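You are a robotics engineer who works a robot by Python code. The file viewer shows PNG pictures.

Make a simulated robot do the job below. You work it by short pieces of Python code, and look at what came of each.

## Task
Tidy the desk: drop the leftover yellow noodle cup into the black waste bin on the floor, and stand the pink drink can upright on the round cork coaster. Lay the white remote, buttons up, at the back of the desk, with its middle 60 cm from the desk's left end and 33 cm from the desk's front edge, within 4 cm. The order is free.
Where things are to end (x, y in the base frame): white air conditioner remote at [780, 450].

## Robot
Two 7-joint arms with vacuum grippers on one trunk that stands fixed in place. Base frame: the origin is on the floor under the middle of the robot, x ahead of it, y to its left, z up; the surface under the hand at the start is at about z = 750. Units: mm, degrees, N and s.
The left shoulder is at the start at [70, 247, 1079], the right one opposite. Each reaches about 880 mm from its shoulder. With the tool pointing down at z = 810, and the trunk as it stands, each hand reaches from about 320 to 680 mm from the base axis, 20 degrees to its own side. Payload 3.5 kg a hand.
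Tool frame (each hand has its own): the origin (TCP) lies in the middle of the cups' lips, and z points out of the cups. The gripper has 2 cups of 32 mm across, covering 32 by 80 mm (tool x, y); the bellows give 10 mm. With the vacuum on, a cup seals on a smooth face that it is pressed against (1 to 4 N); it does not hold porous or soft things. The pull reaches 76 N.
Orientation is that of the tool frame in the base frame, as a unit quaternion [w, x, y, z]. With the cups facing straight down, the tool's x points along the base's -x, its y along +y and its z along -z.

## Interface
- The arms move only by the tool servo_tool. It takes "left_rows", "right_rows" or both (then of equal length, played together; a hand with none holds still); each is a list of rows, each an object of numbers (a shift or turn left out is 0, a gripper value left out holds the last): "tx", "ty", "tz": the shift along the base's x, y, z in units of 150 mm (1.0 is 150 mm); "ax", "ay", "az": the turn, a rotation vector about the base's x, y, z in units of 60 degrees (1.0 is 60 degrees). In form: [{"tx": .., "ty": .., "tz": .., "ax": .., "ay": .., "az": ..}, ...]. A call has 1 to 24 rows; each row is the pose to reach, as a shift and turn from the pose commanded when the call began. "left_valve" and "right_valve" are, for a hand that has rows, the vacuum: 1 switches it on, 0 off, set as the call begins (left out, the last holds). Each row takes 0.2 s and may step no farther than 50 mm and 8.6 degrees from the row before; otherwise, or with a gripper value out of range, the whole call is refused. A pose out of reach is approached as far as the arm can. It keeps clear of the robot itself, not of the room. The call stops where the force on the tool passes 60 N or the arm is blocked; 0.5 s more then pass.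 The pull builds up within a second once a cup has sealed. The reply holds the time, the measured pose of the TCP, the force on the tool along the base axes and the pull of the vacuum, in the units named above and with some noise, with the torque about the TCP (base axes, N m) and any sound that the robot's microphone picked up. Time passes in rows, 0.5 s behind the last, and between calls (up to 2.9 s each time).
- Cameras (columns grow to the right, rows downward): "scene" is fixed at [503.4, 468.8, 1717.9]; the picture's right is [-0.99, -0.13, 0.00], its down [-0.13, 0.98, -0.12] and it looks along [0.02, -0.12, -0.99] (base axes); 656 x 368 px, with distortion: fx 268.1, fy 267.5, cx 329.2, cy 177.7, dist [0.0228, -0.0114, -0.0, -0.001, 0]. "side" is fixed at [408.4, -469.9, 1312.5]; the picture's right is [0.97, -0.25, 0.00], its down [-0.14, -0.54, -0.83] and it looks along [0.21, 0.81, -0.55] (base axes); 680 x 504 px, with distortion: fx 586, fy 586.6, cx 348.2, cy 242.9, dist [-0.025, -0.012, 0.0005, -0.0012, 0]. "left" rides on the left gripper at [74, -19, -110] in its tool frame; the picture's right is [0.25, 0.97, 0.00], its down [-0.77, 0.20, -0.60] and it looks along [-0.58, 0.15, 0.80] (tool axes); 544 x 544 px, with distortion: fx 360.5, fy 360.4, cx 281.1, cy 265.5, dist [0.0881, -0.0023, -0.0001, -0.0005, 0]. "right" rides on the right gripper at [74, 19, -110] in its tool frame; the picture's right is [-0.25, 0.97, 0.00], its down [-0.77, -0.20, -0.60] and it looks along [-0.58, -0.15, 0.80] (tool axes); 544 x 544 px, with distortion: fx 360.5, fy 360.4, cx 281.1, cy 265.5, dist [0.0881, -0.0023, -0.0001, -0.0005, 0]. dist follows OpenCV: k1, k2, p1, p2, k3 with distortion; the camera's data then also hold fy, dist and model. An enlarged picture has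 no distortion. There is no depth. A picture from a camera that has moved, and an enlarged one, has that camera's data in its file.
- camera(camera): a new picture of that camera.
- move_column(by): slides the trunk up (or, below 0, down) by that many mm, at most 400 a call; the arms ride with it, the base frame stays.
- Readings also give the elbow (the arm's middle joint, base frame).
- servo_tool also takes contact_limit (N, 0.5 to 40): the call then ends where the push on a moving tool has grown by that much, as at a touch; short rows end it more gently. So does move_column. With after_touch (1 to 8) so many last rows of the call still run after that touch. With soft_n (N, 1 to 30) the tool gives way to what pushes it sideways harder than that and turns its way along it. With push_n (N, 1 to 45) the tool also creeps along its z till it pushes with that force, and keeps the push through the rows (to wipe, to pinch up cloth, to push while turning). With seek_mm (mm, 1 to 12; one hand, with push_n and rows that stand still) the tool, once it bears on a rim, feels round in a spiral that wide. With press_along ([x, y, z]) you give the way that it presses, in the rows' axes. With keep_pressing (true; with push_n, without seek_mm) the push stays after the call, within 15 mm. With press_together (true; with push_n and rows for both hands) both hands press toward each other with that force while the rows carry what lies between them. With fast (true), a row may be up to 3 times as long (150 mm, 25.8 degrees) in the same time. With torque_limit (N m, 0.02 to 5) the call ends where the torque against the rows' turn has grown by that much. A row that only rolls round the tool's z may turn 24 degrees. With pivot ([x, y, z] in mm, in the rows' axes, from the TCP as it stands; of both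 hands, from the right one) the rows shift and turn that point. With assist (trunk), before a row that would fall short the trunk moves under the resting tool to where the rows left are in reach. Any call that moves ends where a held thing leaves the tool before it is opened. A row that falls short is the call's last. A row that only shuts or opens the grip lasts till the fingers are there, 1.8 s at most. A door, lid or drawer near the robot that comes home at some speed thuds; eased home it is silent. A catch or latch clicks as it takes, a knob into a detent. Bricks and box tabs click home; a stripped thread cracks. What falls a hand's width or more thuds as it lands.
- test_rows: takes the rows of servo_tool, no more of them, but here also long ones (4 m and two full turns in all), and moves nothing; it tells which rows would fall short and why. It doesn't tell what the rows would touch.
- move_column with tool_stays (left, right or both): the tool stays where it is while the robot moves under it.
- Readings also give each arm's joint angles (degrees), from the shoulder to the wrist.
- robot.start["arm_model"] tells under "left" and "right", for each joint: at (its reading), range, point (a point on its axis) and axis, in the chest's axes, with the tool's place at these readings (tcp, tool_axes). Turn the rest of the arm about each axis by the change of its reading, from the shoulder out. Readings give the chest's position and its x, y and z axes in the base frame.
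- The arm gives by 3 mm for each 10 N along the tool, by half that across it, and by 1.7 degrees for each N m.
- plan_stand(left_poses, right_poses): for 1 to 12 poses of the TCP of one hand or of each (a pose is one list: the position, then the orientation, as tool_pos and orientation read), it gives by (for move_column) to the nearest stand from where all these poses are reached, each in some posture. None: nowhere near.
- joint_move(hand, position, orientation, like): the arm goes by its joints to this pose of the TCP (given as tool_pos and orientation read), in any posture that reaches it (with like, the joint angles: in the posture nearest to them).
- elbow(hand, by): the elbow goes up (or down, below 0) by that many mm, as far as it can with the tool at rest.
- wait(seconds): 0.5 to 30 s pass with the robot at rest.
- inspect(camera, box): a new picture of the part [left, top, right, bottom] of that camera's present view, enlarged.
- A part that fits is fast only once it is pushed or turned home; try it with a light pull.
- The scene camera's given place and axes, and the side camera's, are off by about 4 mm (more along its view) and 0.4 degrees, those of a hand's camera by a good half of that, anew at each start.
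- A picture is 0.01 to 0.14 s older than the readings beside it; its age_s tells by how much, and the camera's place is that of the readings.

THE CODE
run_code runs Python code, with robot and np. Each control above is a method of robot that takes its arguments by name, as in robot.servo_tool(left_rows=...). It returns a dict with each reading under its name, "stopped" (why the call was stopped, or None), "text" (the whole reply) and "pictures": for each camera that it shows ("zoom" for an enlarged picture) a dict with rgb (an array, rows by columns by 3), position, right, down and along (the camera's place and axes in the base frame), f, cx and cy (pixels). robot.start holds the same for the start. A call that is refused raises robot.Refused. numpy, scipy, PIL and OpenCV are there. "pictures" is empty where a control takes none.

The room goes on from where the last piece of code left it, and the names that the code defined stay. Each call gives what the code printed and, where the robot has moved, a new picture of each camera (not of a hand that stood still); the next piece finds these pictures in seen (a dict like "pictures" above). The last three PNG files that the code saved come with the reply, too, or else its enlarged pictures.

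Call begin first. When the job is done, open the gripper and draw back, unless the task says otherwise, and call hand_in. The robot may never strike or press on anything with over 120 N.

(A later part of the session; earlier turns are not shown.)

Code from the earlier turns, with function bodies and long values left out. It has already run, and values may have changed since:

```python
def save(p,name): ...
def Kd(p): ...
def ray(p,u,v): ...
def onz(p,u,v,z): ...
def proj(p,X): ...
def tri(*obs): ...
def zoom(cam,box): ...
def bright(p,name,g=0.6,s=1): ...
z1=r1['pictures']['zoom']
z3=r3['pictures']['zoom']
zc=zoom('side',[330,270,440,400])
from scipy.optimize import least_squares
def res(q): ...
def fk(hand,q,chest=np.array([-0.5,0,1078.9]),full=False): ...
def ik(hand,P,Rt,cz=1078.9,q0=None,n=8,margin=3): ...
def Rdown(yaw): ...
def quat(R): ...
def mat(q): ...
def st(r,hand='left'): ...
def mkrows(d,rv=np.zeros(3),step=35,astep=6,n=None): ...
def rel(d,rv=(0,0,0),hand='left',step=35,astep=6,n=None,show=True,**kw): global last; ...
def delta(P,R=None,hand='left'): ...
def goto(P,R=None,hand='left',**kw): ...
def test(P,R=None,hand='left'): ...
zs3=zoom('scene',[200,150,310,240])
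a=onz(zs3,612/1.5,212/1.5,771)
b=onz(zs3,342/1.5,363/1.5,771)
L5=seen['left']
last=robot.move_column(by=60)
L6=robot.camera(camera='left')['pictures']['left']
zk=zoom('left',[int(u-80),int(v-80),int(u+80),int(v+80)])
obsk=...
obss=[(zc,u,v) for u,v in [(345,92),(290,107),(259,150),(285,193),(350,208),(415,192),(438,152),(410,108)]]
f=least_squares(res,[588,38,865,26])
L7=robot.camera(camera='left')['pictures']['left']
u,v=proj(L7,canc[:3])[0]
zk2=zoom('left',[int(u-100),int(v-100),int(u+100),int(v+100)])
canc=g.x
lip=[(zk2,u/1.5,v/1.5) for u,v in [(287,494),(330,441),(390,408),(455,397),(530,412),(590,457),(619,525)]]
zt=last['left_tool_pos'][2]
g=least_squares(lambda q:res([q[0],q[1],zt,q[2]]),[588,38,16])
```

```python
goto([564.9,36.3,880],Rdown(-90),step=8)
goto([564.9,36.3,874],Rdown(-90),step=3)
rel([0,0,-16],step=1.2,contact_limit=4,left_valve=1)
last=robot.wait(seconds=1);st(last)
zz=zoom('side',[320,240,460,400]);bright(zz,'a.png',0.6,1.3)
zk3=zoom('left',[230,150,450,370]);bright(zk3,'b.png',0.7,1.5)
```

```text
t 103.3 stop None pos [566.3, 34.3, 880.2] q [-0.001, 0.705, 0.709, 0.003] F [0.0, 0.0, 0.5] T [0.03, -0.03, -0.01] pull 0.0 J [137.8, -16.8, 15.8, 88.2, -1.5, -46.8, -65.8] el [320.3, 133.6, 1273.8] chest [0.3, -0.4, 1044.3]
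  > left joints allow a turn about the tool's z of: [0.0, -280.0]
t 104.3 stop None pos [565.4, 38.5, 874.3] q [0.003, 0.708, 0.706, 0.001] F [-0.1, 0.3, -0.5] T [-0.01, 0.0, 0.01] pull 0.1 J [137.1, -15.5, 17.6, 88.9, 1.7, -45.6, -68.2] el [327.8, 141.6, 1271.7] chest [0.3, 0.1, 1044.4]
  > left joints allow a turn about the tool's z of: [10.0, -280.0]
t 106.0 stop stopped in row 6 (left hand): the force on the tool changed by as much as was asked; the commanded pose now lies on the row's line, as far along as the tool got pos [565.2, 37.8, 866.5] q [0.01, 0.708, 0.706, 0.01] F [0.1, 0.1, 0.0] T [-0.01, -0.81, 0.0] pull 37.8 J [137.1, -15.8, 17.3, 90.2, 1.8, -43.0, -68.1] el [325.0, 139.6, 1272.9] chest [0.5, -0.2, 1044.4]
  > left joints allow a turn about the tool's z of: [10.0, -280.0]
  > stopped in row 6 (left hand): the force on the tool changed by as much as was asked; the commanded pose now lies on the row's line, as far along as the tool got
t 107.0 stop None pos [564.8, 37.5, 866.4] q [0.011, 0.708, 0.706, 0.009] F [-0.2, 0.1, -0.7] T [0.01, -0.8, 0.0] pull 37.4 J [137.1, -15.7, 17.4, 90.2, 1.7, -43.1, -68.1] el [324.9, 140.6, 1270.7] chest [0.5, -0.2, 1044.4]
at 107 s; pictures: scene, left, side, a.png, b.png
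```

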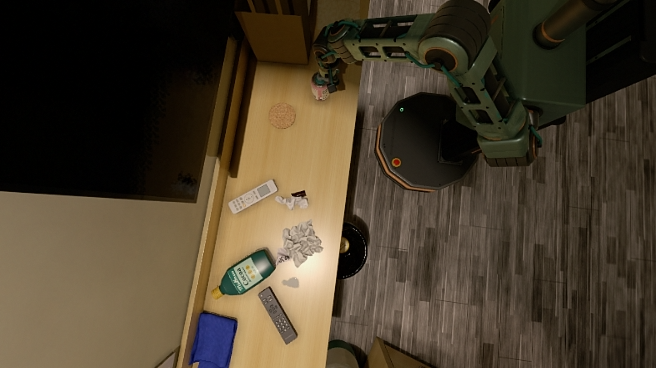

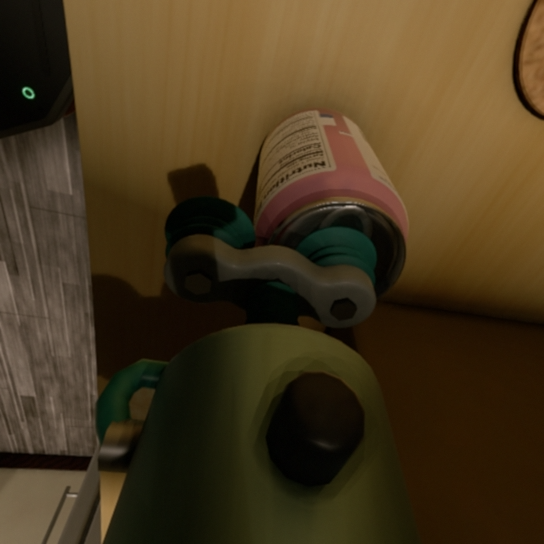

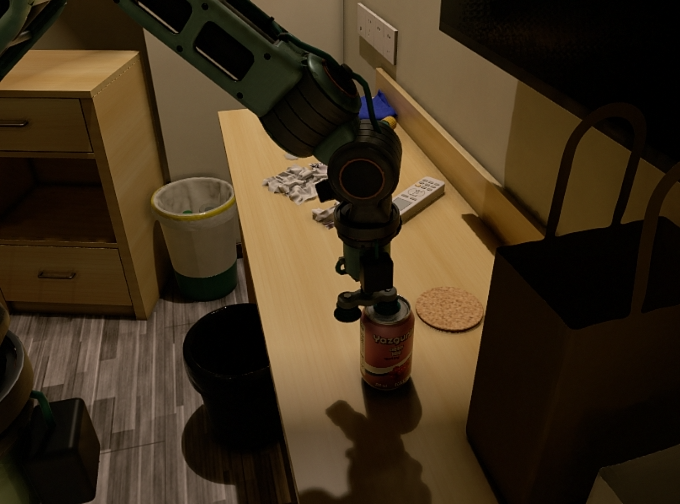

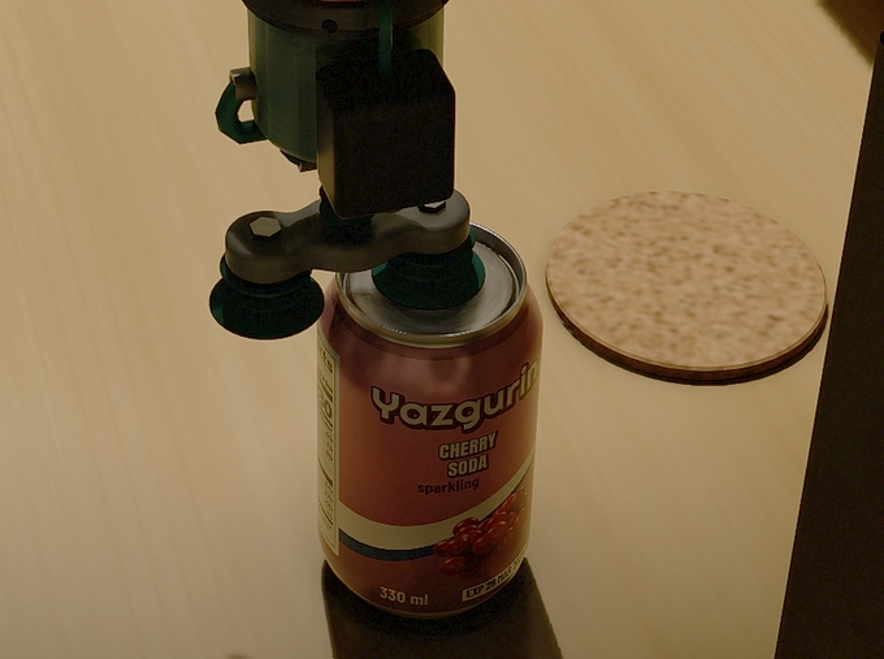

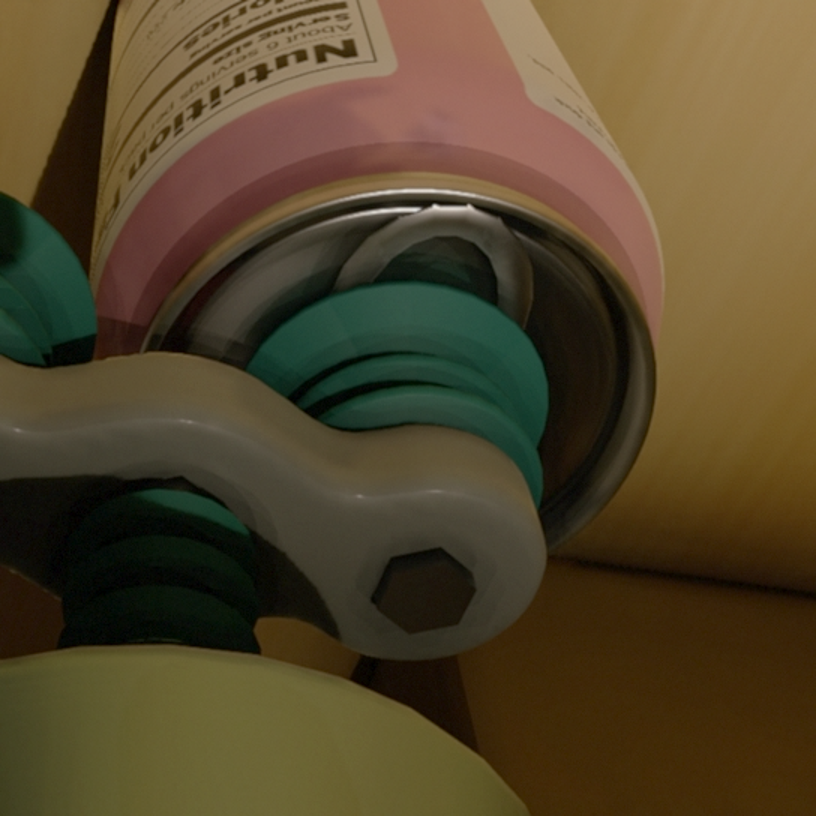

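```python
rel([0,0,30],step=3)
last=robot.wait(seconds=1);st(last)
obs=[(L6,u,v) for u,v in [(441,72),(447,40),(468,5),(450,108),(480,125),(520,119)]]+[(L5,u,v) for u,v in [(86,228),(97,205),(122,197),(150,203),(100,258),(130,275),(155,278)]]
g=least_squares(lambda q:res([q[0],q[1],755,q[2]]),[720,140,50]);print(g.x,g.fun.round(1))
print(onz(z1,246,162,755),onz(z3,520,279,755),onz(z1,341,74,865),onz(z3,393,279,865))
zz=zoom('side',[320,240,500,420]);bright(zz,'a.png',0.6,1.3)
```

```text
t 109.2 stop None pos [565.7, 36.3, 898.6] q [0.002, 0.709, 0.705, -0.001] F [-0.6, 0.2, -2.9] T [0.03, -0.79, 0.0] pull 37.4 J [139.6, -14.8, 18.0, 88.7, 1.1, -48.4, -67.9] el [315.0, 144.9, 1286.1] chest [0.4, -0.2, 1044.4]
  > left joints allow a turn about the tool's z of: [10.0, -280.0]
t 110.2 stop None pos [565.8, 36.4, 898.5] q [0.002, 0.709, 0.705, -0.001] F [-0.1, 0.2, -3.2] T [0.01, -0.81, 0.01] pull 37.4 J [139.6, -14.8, 17.9, 88.7, 1.1, -48.4, -67.9] el [315.0, 144.9, 1286.1] chest [0.5, -0.2, 1044.4]
[723.93190592 139.58398718  50.68457802] [ 3.5  3.4  0.9  3.8  2.6  0.9 -3.9 -3.9 -3.3 -3.1 -1.7 -0.4  1.3]
[721.67639755 139.76324701 755.        ] [720.20250664 137.74496271 755.        ] [587.88232389  39.44428393 865.        ] [586.71791519  36.52751997 865.        ]
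at 110 s; pictures: scene, left, side, a.png
```

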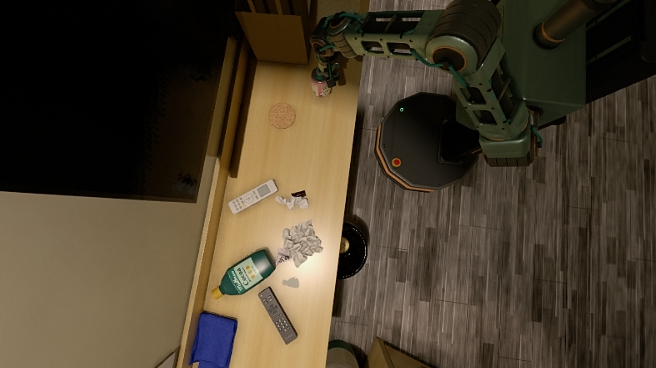

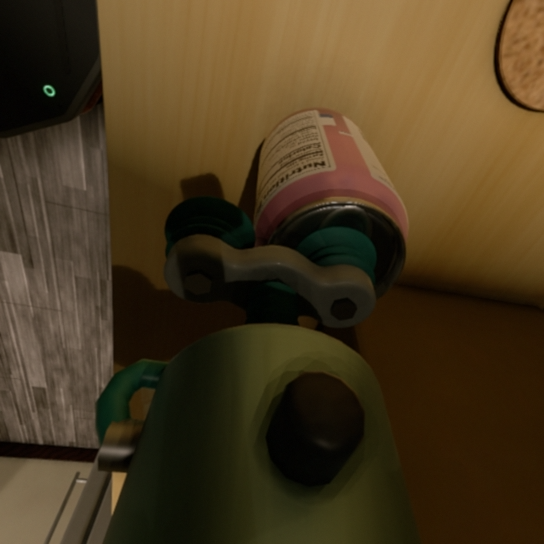

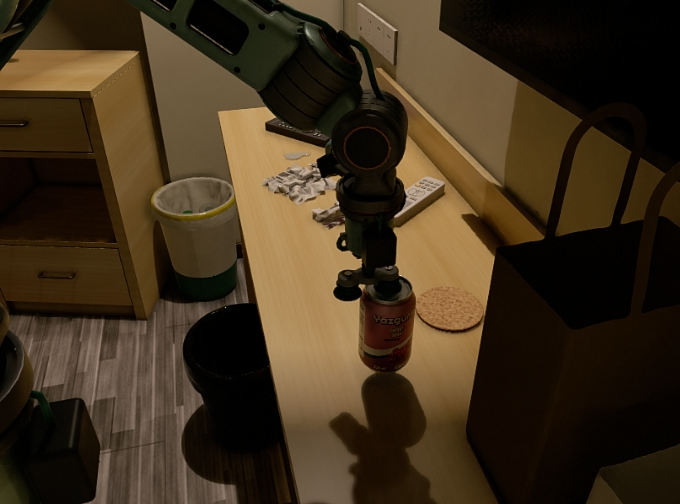

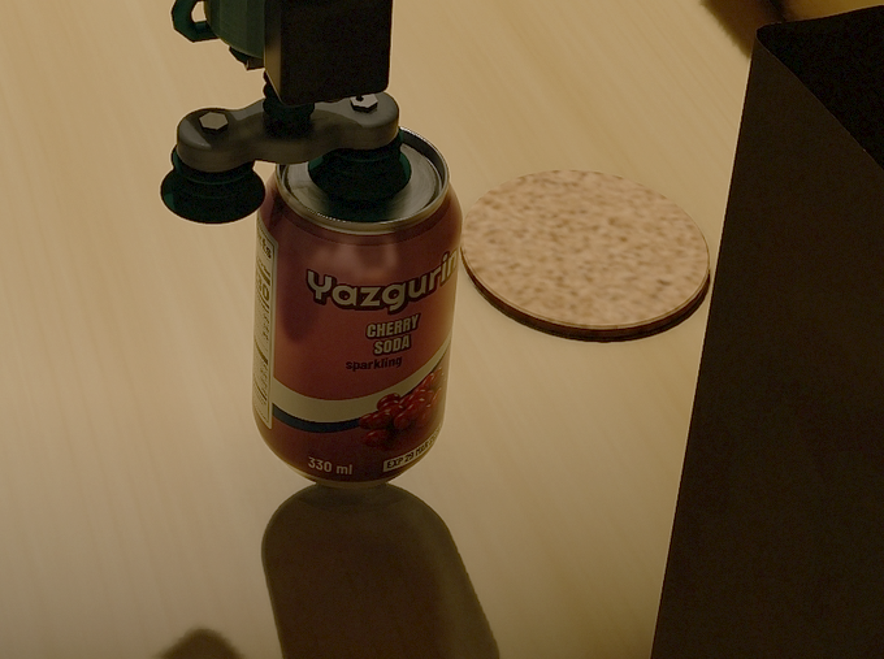

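```python
test([698.6,137.8,895],Rdown(-90))
goto([640,125,898],Rdown(-90),step=12)
goto([698.6,137.8,888],Rdown(-90),step=10)
zz=zoom('side',[380,190,520,350]);bright(zz,'a.png',0.6,1.3)
zk4=zoom('left',[200,30,460,290]);bright(zk4,'b.png',0.7,1.5)
zs4=zoom('scene',[250,70,320,140]);bright(zs4,'c.png',0.7,1.5)
```

```text
every row is in reach
t 112.8 stop None pos [641.2, 127.2, 899.5] q [0.0, 0.706, 0.708, 0.0] F [0.6, 0.5, -4.2] T [0.02, -0.8, -0.03] pull 37.9 J [131.5, -9.4, 7.0, 75.9, -1.4, -54.9, -76.8] el [352.7, 185.4, 1253.4] chest [0.5, -0.2, 1044.4]
  > left joints allow a turn about the tool's z of: [110.0, -300.0]
t 114.5 stop None pos [697.5, 138.6, 887.3] q [0.001, 0.707, 0.707, 0.001] F [0.6, -0.9, -3.2] T [0.01, -0.84, 0.0] pull 37.8 J [121.2, -8.7, 4.1, 57.6, -2.2, -62.9, -78.6] el [387.6, 190.0, 1199.9] chest [0.4, -0.2, 1044.5]
  > left joints allow a turn about the tool's z of: [160.0, -320.0]
at 114 s; pictures: scene, left, side, a.png, b.png, c.png
```

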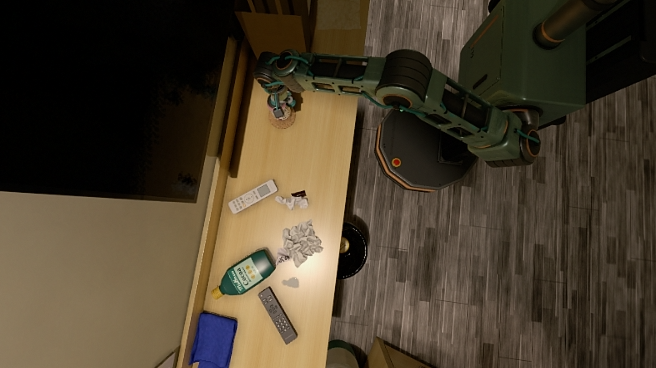

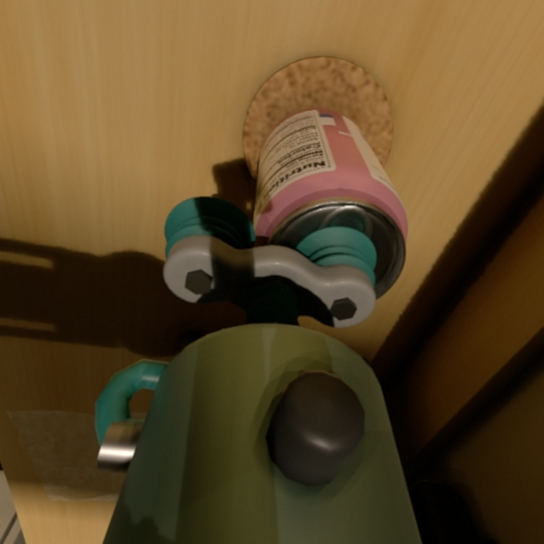

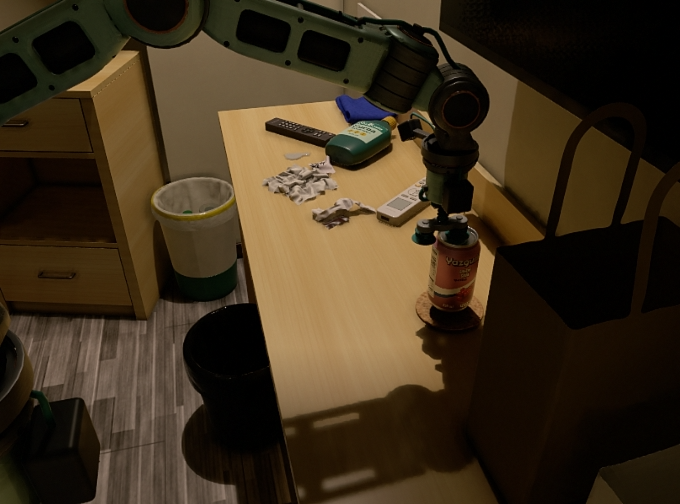

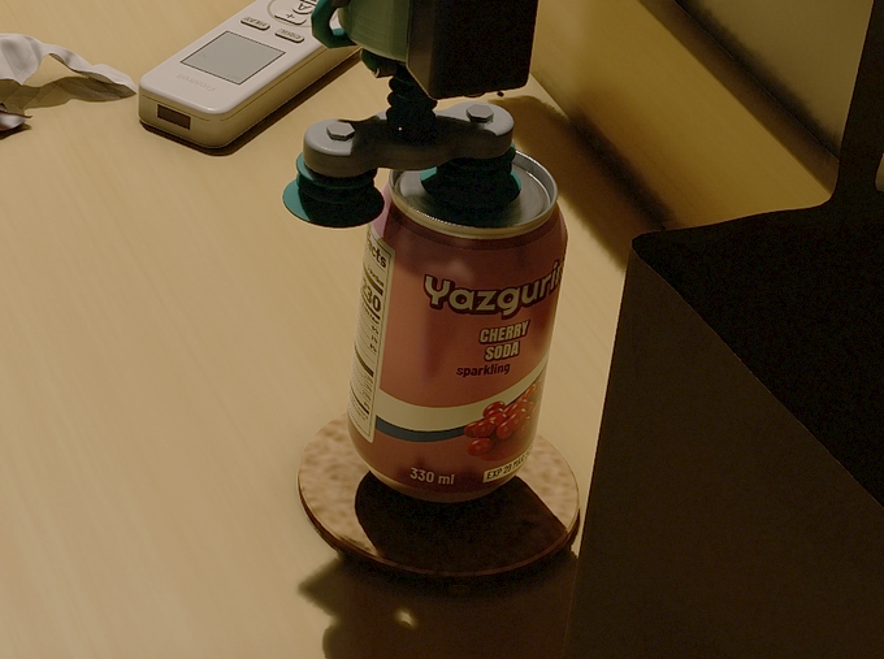

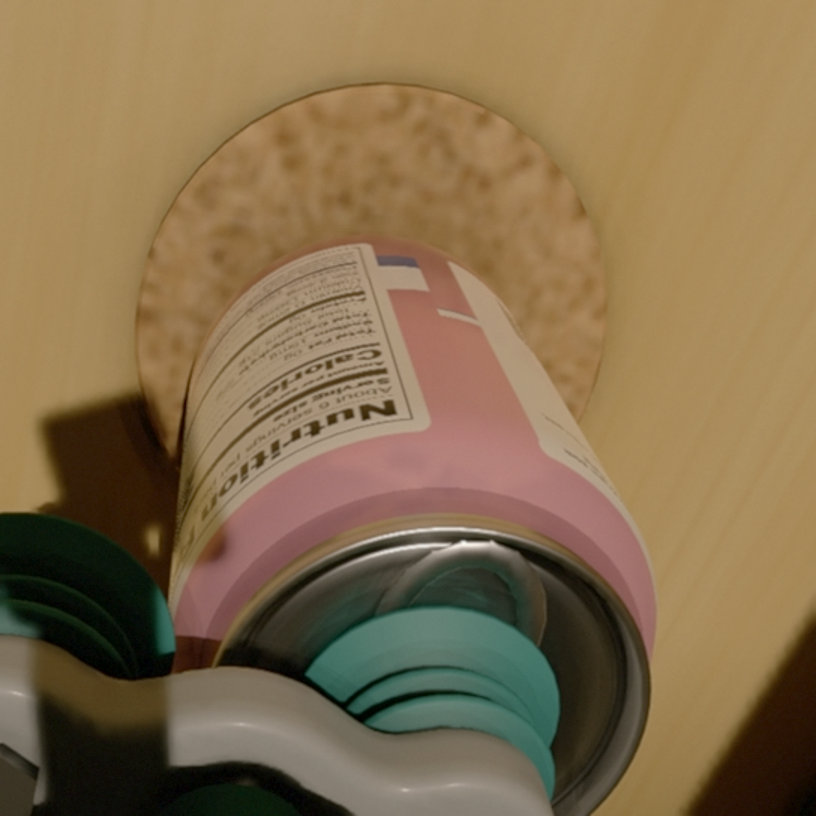

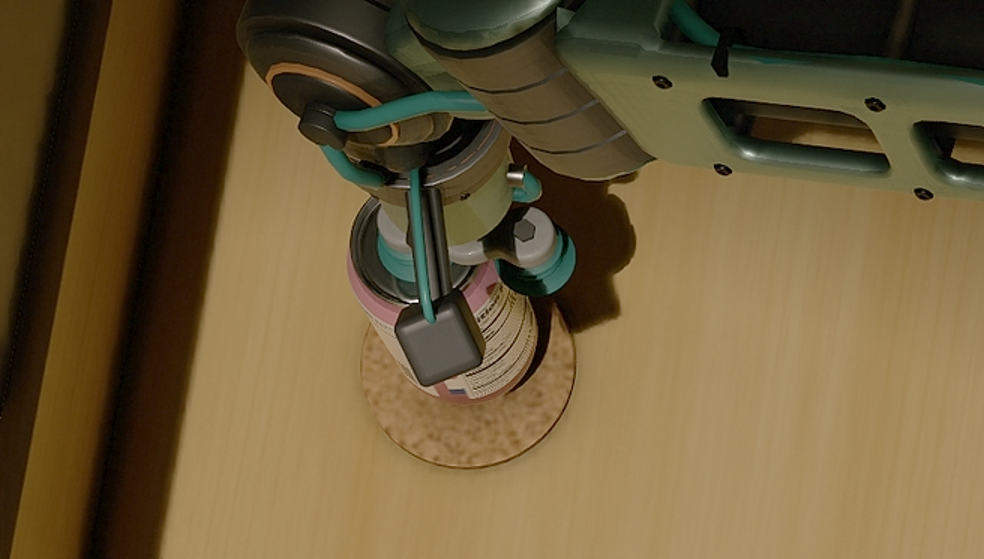

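```python
obs=[(zk4,u/1.5,v/1.5) for u,v in [(385,85),(260,120),(175,203),(138,320),(160,440),(500,118),(585,208),(606,300),(585,410)]]
g=least_squares(lambda q:res([q[0],q[1],755,q[2]]),[720,140,50]);print('coaster',g.x,g.fun.round(1))
obs=[(zk4,u/1.5,v/1.5) for u,v in [(440,531),(330,558),(250,620),(540,552),(610,610),(646,700),(615,790)]]
g2=least_squares(lambda q:res([q[0],q[1],q[2],26.6]),[720,140,887]);print('can rim',g2.x,g2.fun.round(1))
d=np.clip(g.x[:2]-g2.x[:2],-5,5)+[1.5,0];print(d)
rel([d[0],d[1],-8],step=3,contact_limit=3)
rel([0,0,-14],step=1.0,contact_limit=4)
last=robot.wait(seconds=1);st(last)
zz=zoom('side',[380,190,520,350]);bright(zz,'a.png',0.6,1.3)
```

```text
coaster [722.68007593 137.28211218  49.35903513] [ 0.1  0.2  0.1 -0.3  0.1 -0.2  0.1 -0.2  0.2]
can rim [718.70679336 134.84266567 886.11953959] [ 0.4  0.1 -0.3  0.1 -0.6  0.   0.2]
[5.47328257 2.43944652]
t 116.3 stop None pos [701.6, 139.5, 878.7] q [0.001, 0.707, 0.707, 0.001] F [1.8, -0.3, -2.9] T [-0.01, -0.82, 0.02] pull 37.9 J [119.5, -8.6, 3.6, 55.9, -2.3, -63.0, -78.8] el [391.7, 192.8, 1190.6] chest [0.5, -0.1, 1044.4]
  > left joints allow a turn about the tool's z of: [160.0, -320.0]
t 118.8 stop stopped in row 10 (left hand): the force on the tool changed by as much as was asked; the commanded pose now lies on the row's line, as far along as the tool got pos [702.0, 140.6, 871.5] q [0.003, 0.708, 0.706, 0.002] F [-0.2, -0.2, -2.0] T [-0.02, -0.85, 0.0] pull 37.6 J [118.9, -8.6, 3.5, 55.7, -2.4, -62.5, -78.8] el [394.2, 190.3, 1186.1] chest [0.3, -0.1, 1044.4]
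  > left joints allow a turn about the tool's z of: [160.0, -320.0]
  > stopped in row 10 (left hand): the force on the tool changed by as much as was asked; the commanded pose now lies on the row's line, as far along as the tool got
t 119.8 stop None pos [702.1, 140.3, 871.6] q [0.002, 0.707, 0.707, 0.002] F [0.0, -0.3, -3.4] T [0.03, -0.87, 0.04] pull 37.7 J [118.9, -8.7, 3.5, 55.6, -2.4, -62.6, -78.7] el [394.2, 190.3, 1186.1] chest [0.4, -0.1, 1044.4]
at 120 s; pictures: scene, left, side, a.png
```

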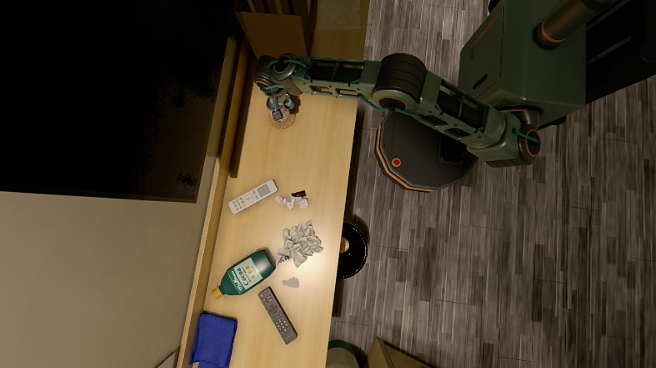

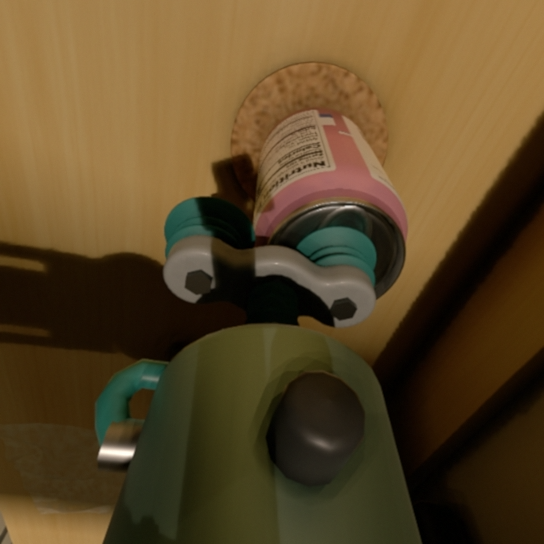

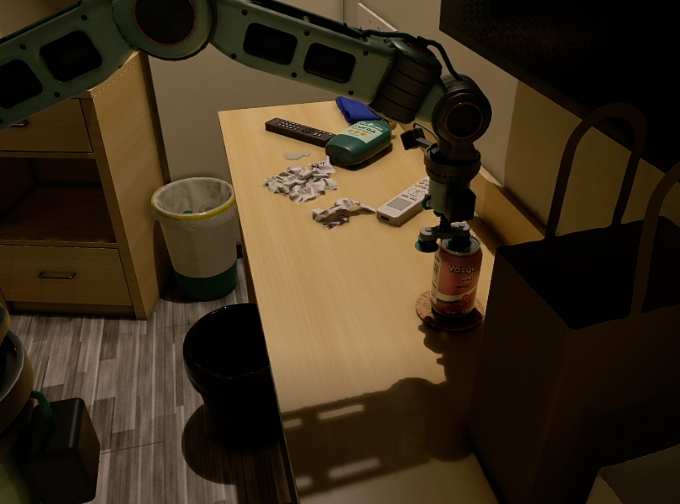

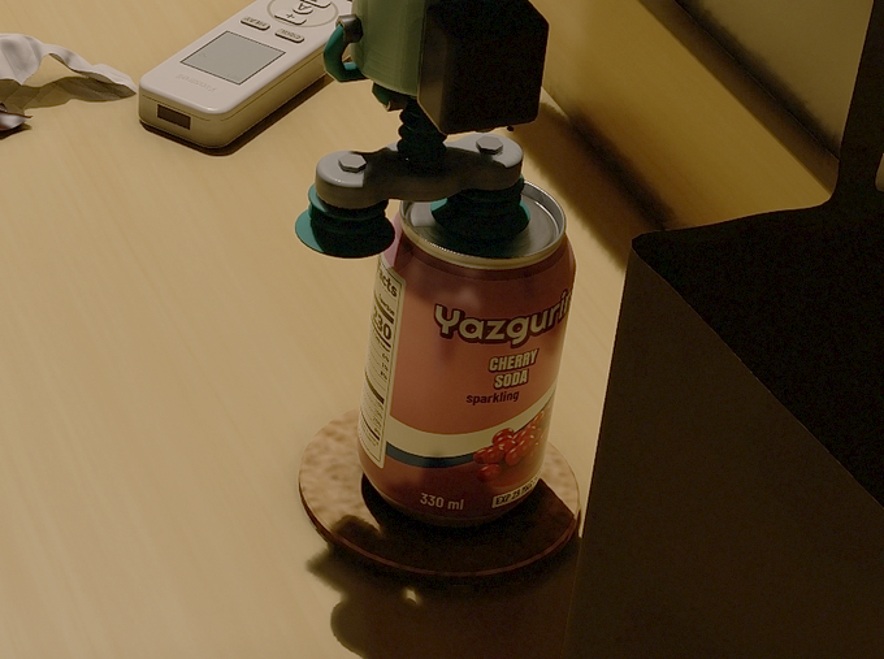

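```python
rel([-2.5,-1,0.3],n=2)
rel([0,0,-1.8],n=3)
last=robot.wait(seconds=1);st(last)
```

```text
t 120.4 stop None pos [699.9, 138.3, 873.0] q [0.002, 0.707, 0.707, 0.002] F [0.8, 0.7, -2.7] T [0.02, -0.84, 0.01] pull 37.8 J [119.6, -8.8, 3.6, 57.0, -2.4, -61.8, -78.6] el [392.6, 190.6, 1190.1] chest [0.4, -0.2, 1044.4]
  > left joints allow a turn about the tool's z of: [160.0, -320.0]
t 121.1 stop None pos [699.6, 138.5, 872.7] q [0.004, 0.708, 0.706, 0.002] F [0.3, 0.0, -1.0] T [0.01, -0.93, 0.01] pull 37.2 J [119.7, -8.7, 3.6, 57.3, -2.5, -61.5, -78.6] el [392.9, 189.9, 1192.9] chest [0.2, -0.2, 1044.5]
  > left joints allow a turn about the tool's z of: [160.0, -320.0]
t 122.1 stop None pos [699.6, 138.6, 872.7] q [0.004, 0.708, 0.706, 0.002] F [1.1, 0.1, -0.8] T [-0.03, -0.9, -0.02] pull 37.7 J [119.6, -8.8, 3.6, 57.2, -2.4, -61.6, -78.6] el [392.2, 188.4, 1193.5] chest [0.2, -0.2, 1044.4]
at 122 s; pictures: scene, left, side
```

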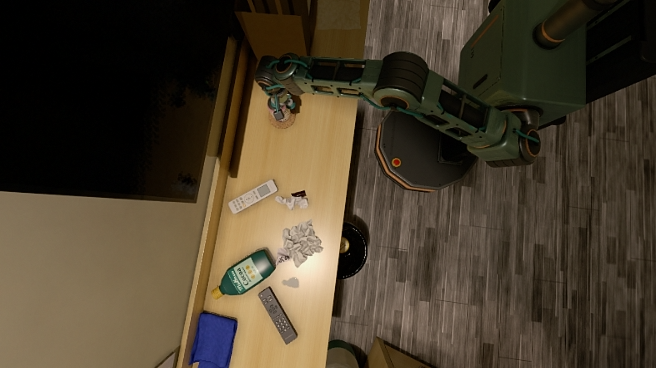

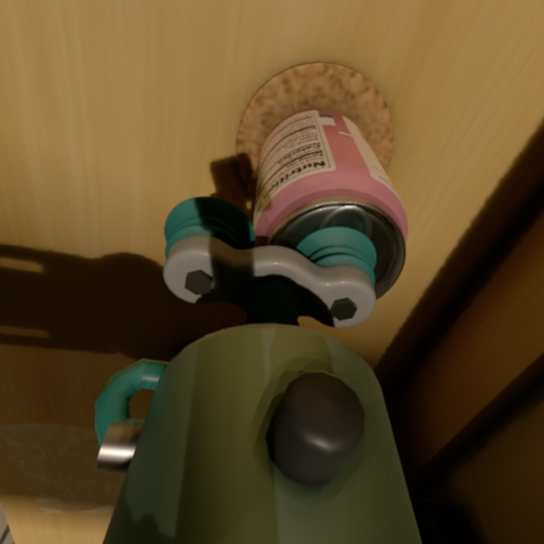

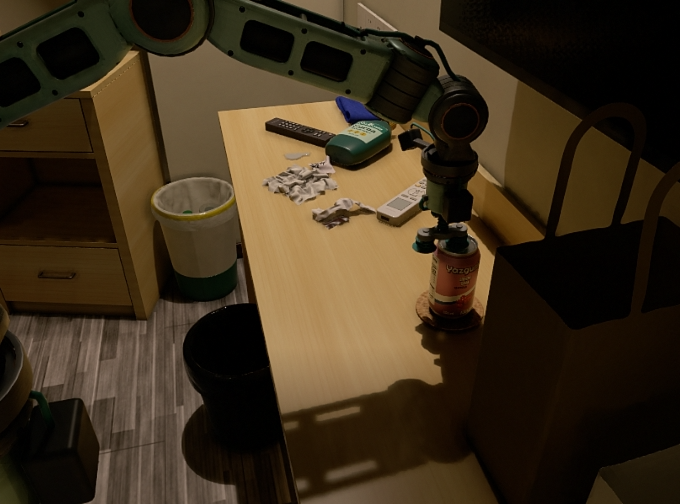

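```python
rel([0,0,0],n=4,left_valve=0)
rel([0,0,12],step=2)
rel([-3,0,35],step=10)
goto([560,240,980],Rdown(-50),step=25)
goto([400,420,1000],Rdown(0),step=30)
last=robot.wait(seconds=2);st(last)
zz=zoom('side',[340,160,540,350]);bright(zz,'a.png',0.7,1.3)
zs5=zoom('scene',[200,70,380,300]);bright(zs5,'b.png',0.8,1.5)
zl5=robot.camera(camera='left')['pictures']['left']
zs6=zoom('scene',[255,80,310,135]);bright(zs6,'c.png',0.7,1.5)
```

```text
t 124.3 stop None pos [699.3, 139.6, 870.4] q [0.001, 0.708, 0.707, -0.001] F [-0.1, 0.7, -0.5] T [-0.02, -0.02, 0.01] pull 0.0 J [119.1, -8.7, 3.6, 56.4, -2.5, -62.2, -78.6] el [392.2, 190.8, 1187.9] chest [0.2, -0.1, 1044.4]
  > left joints allow a turn about the tool's z of: [160.0, -320.0]
t 125.8 stop None pos [700.2, 139.0, 882.7] q [0.001, 0.708, 0.707, -0.001] F [-0.2, 0.1, -0.8] T [0.0, 0.01, 0.0] pull 0.1 J [120.0, -8.6, 3.7, 56.1, -2.7, -63.5, -78.5] el [392.1, 190.6, 1191.8] chest [0.2, -0.2, 1044.4]
  > left joints allow a turn about the tool's z of: [160.0, -320.0]
t 127.0 stop None pos [695.5, 137.3, 917.8] q [0.001, 0.708, 0.707, -0.001] F [1.0, -0.7, -0.8] T [0.0, 0.0, -0.01] pull 0.0 J [123.4, -8.4, 4.2, 56.5, -3.2, -66.5, -78.0] el [382.7, 190.1, 1210.2] chest [0.2, -0.2, 1044.4]
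  > left joints allow a turn about the tool's z of: [160.0, -320.0]
t 129.1 stop None pos [560.9, 243.7, 979.8] q [0.002, 0.419, 0.908, 0.001] F [-0.5, -0.4, 0.3] T [0.03, 0.0, 0.02] pull 0.1 J [150.6, 2.7, 5.0, 96.6, 8.3, -53.6, -53.3] el [271.2, 262.6, 1337.0] chest [0.2, 0.7, 1044.0]
  > left joints allow a turn about the tool's z of: [140.0, -260.0]
t 131.5 stop None pos [400.3, 417.2, 999.9] q [-0.001, 0.003, 1.0, -0.001] F [-0.4, -0.2, -0.2] T [-0.01, -0.03, 0.02] pull 0.0 J [169.7, 5.6, -26.7, 119.8, 0.4, -48.8, -27.8] el [156.8, 297.2, 1387.4] chest [0.2, -0.1, 1044.1]
  > left joints allow a turn about the tool's z of: [150.0, -200.0]
t 133.5 stop None pos [400.3, 417.3, 999.9] q [-0.003, 0.004, 1.0, -0.002] F [-0.9, 0.7, -0.8] T [-0.02, -0.02, 0.04] pull 0.2 J [169.7, 5.5, -26.6, 119.8, 0.4, -48.8, -27.9] el [162.2, 296.7, 1384.8] chest [0.0, 0.2, 1044.1]
at 134 s; pictures: scene, left, side, a.png, b.png, c.png
```

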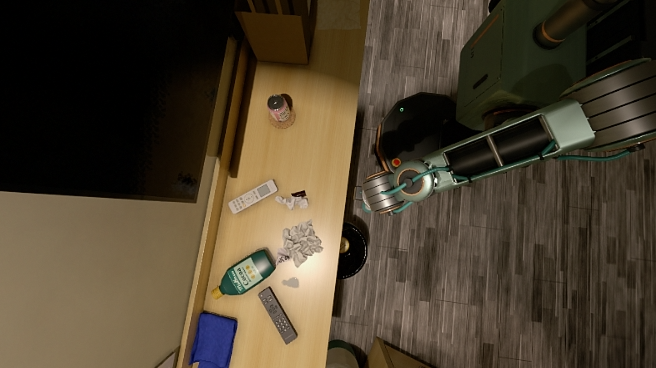

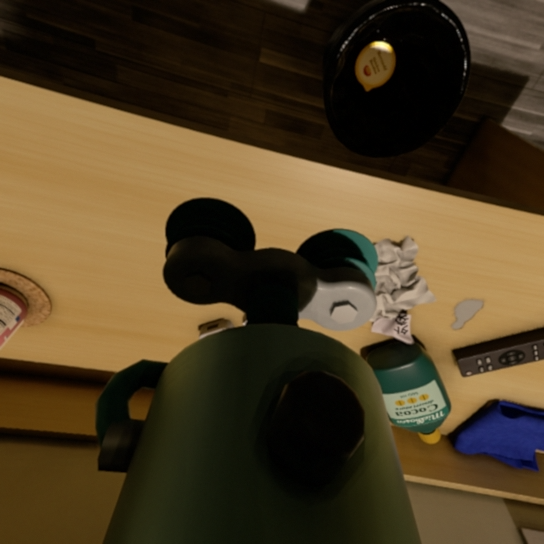

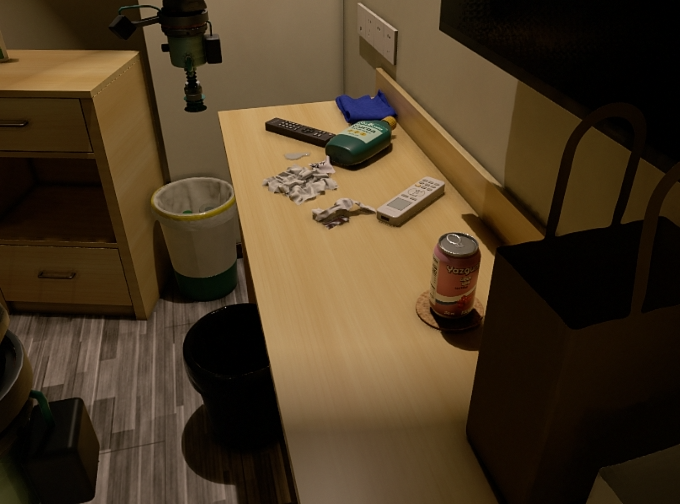

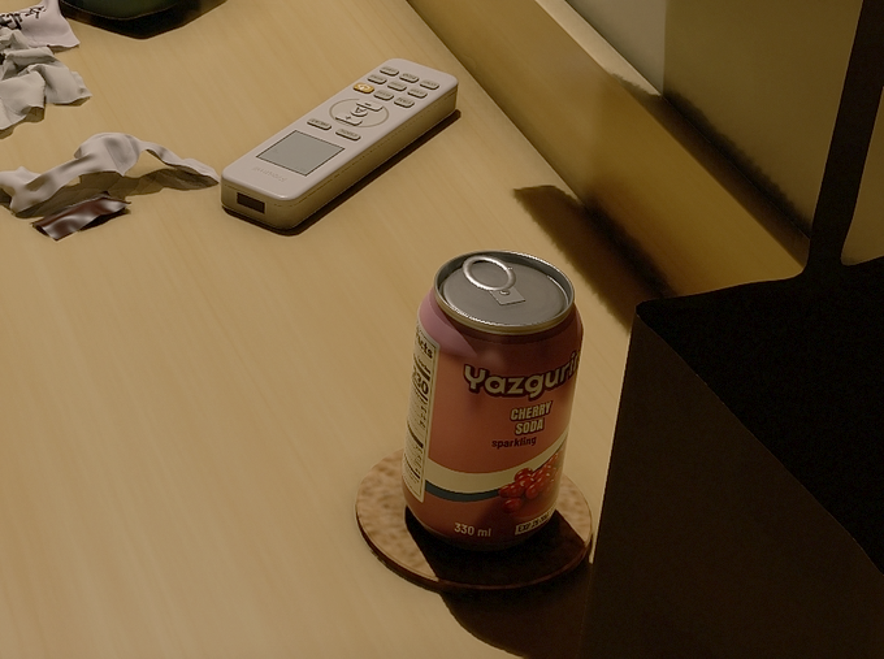

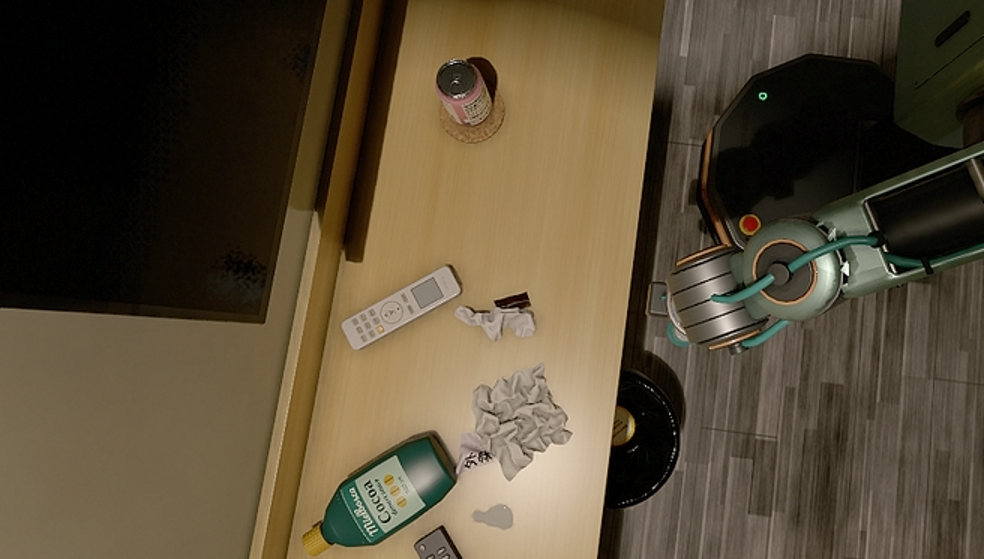

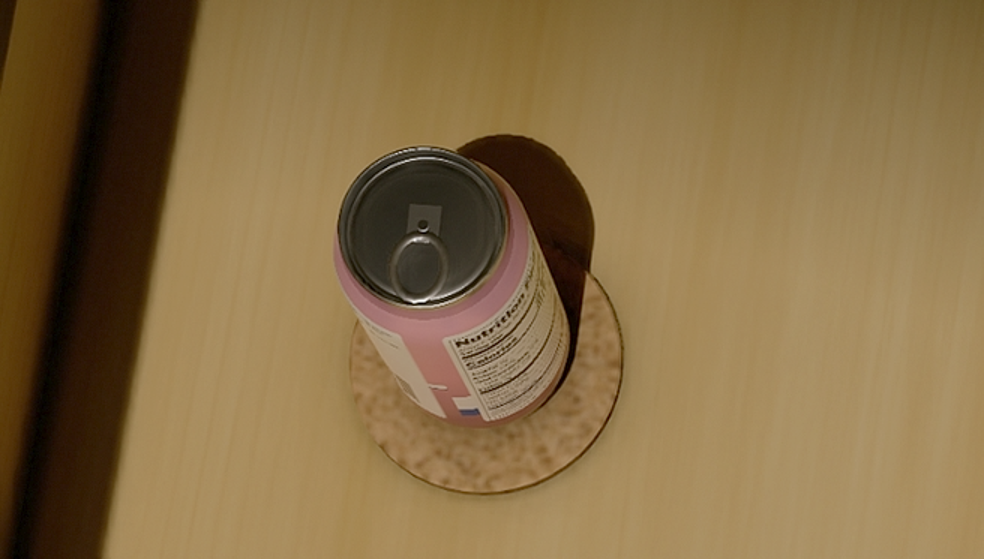

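```python
print('can top',tri((zs6,423/1.5,226/1.5),(zz,505/1.3,290/1.3)),'coaster',onz(zs6,486/1.5,366/1.5,755))
a=onz(zs5,453/1.5,279/1.5,771);b=onz(zs5,349/1.5,337/1.5,771);print('remote',(a+b)/2)
print(last['left_pull'],last['right_pull'])
```

```text
can top (array([722.6, 137.2, 869. ]), [0.6, 0.6]) coaster [721.8114369  142.47947323 755.        ]
remote [775.87434798 451.99241643 771.        ]
0.2 0.0
at 134 s; pictures: none, as the robot has not moved
```

Request:
hand_in()

```text
Handed in.
```

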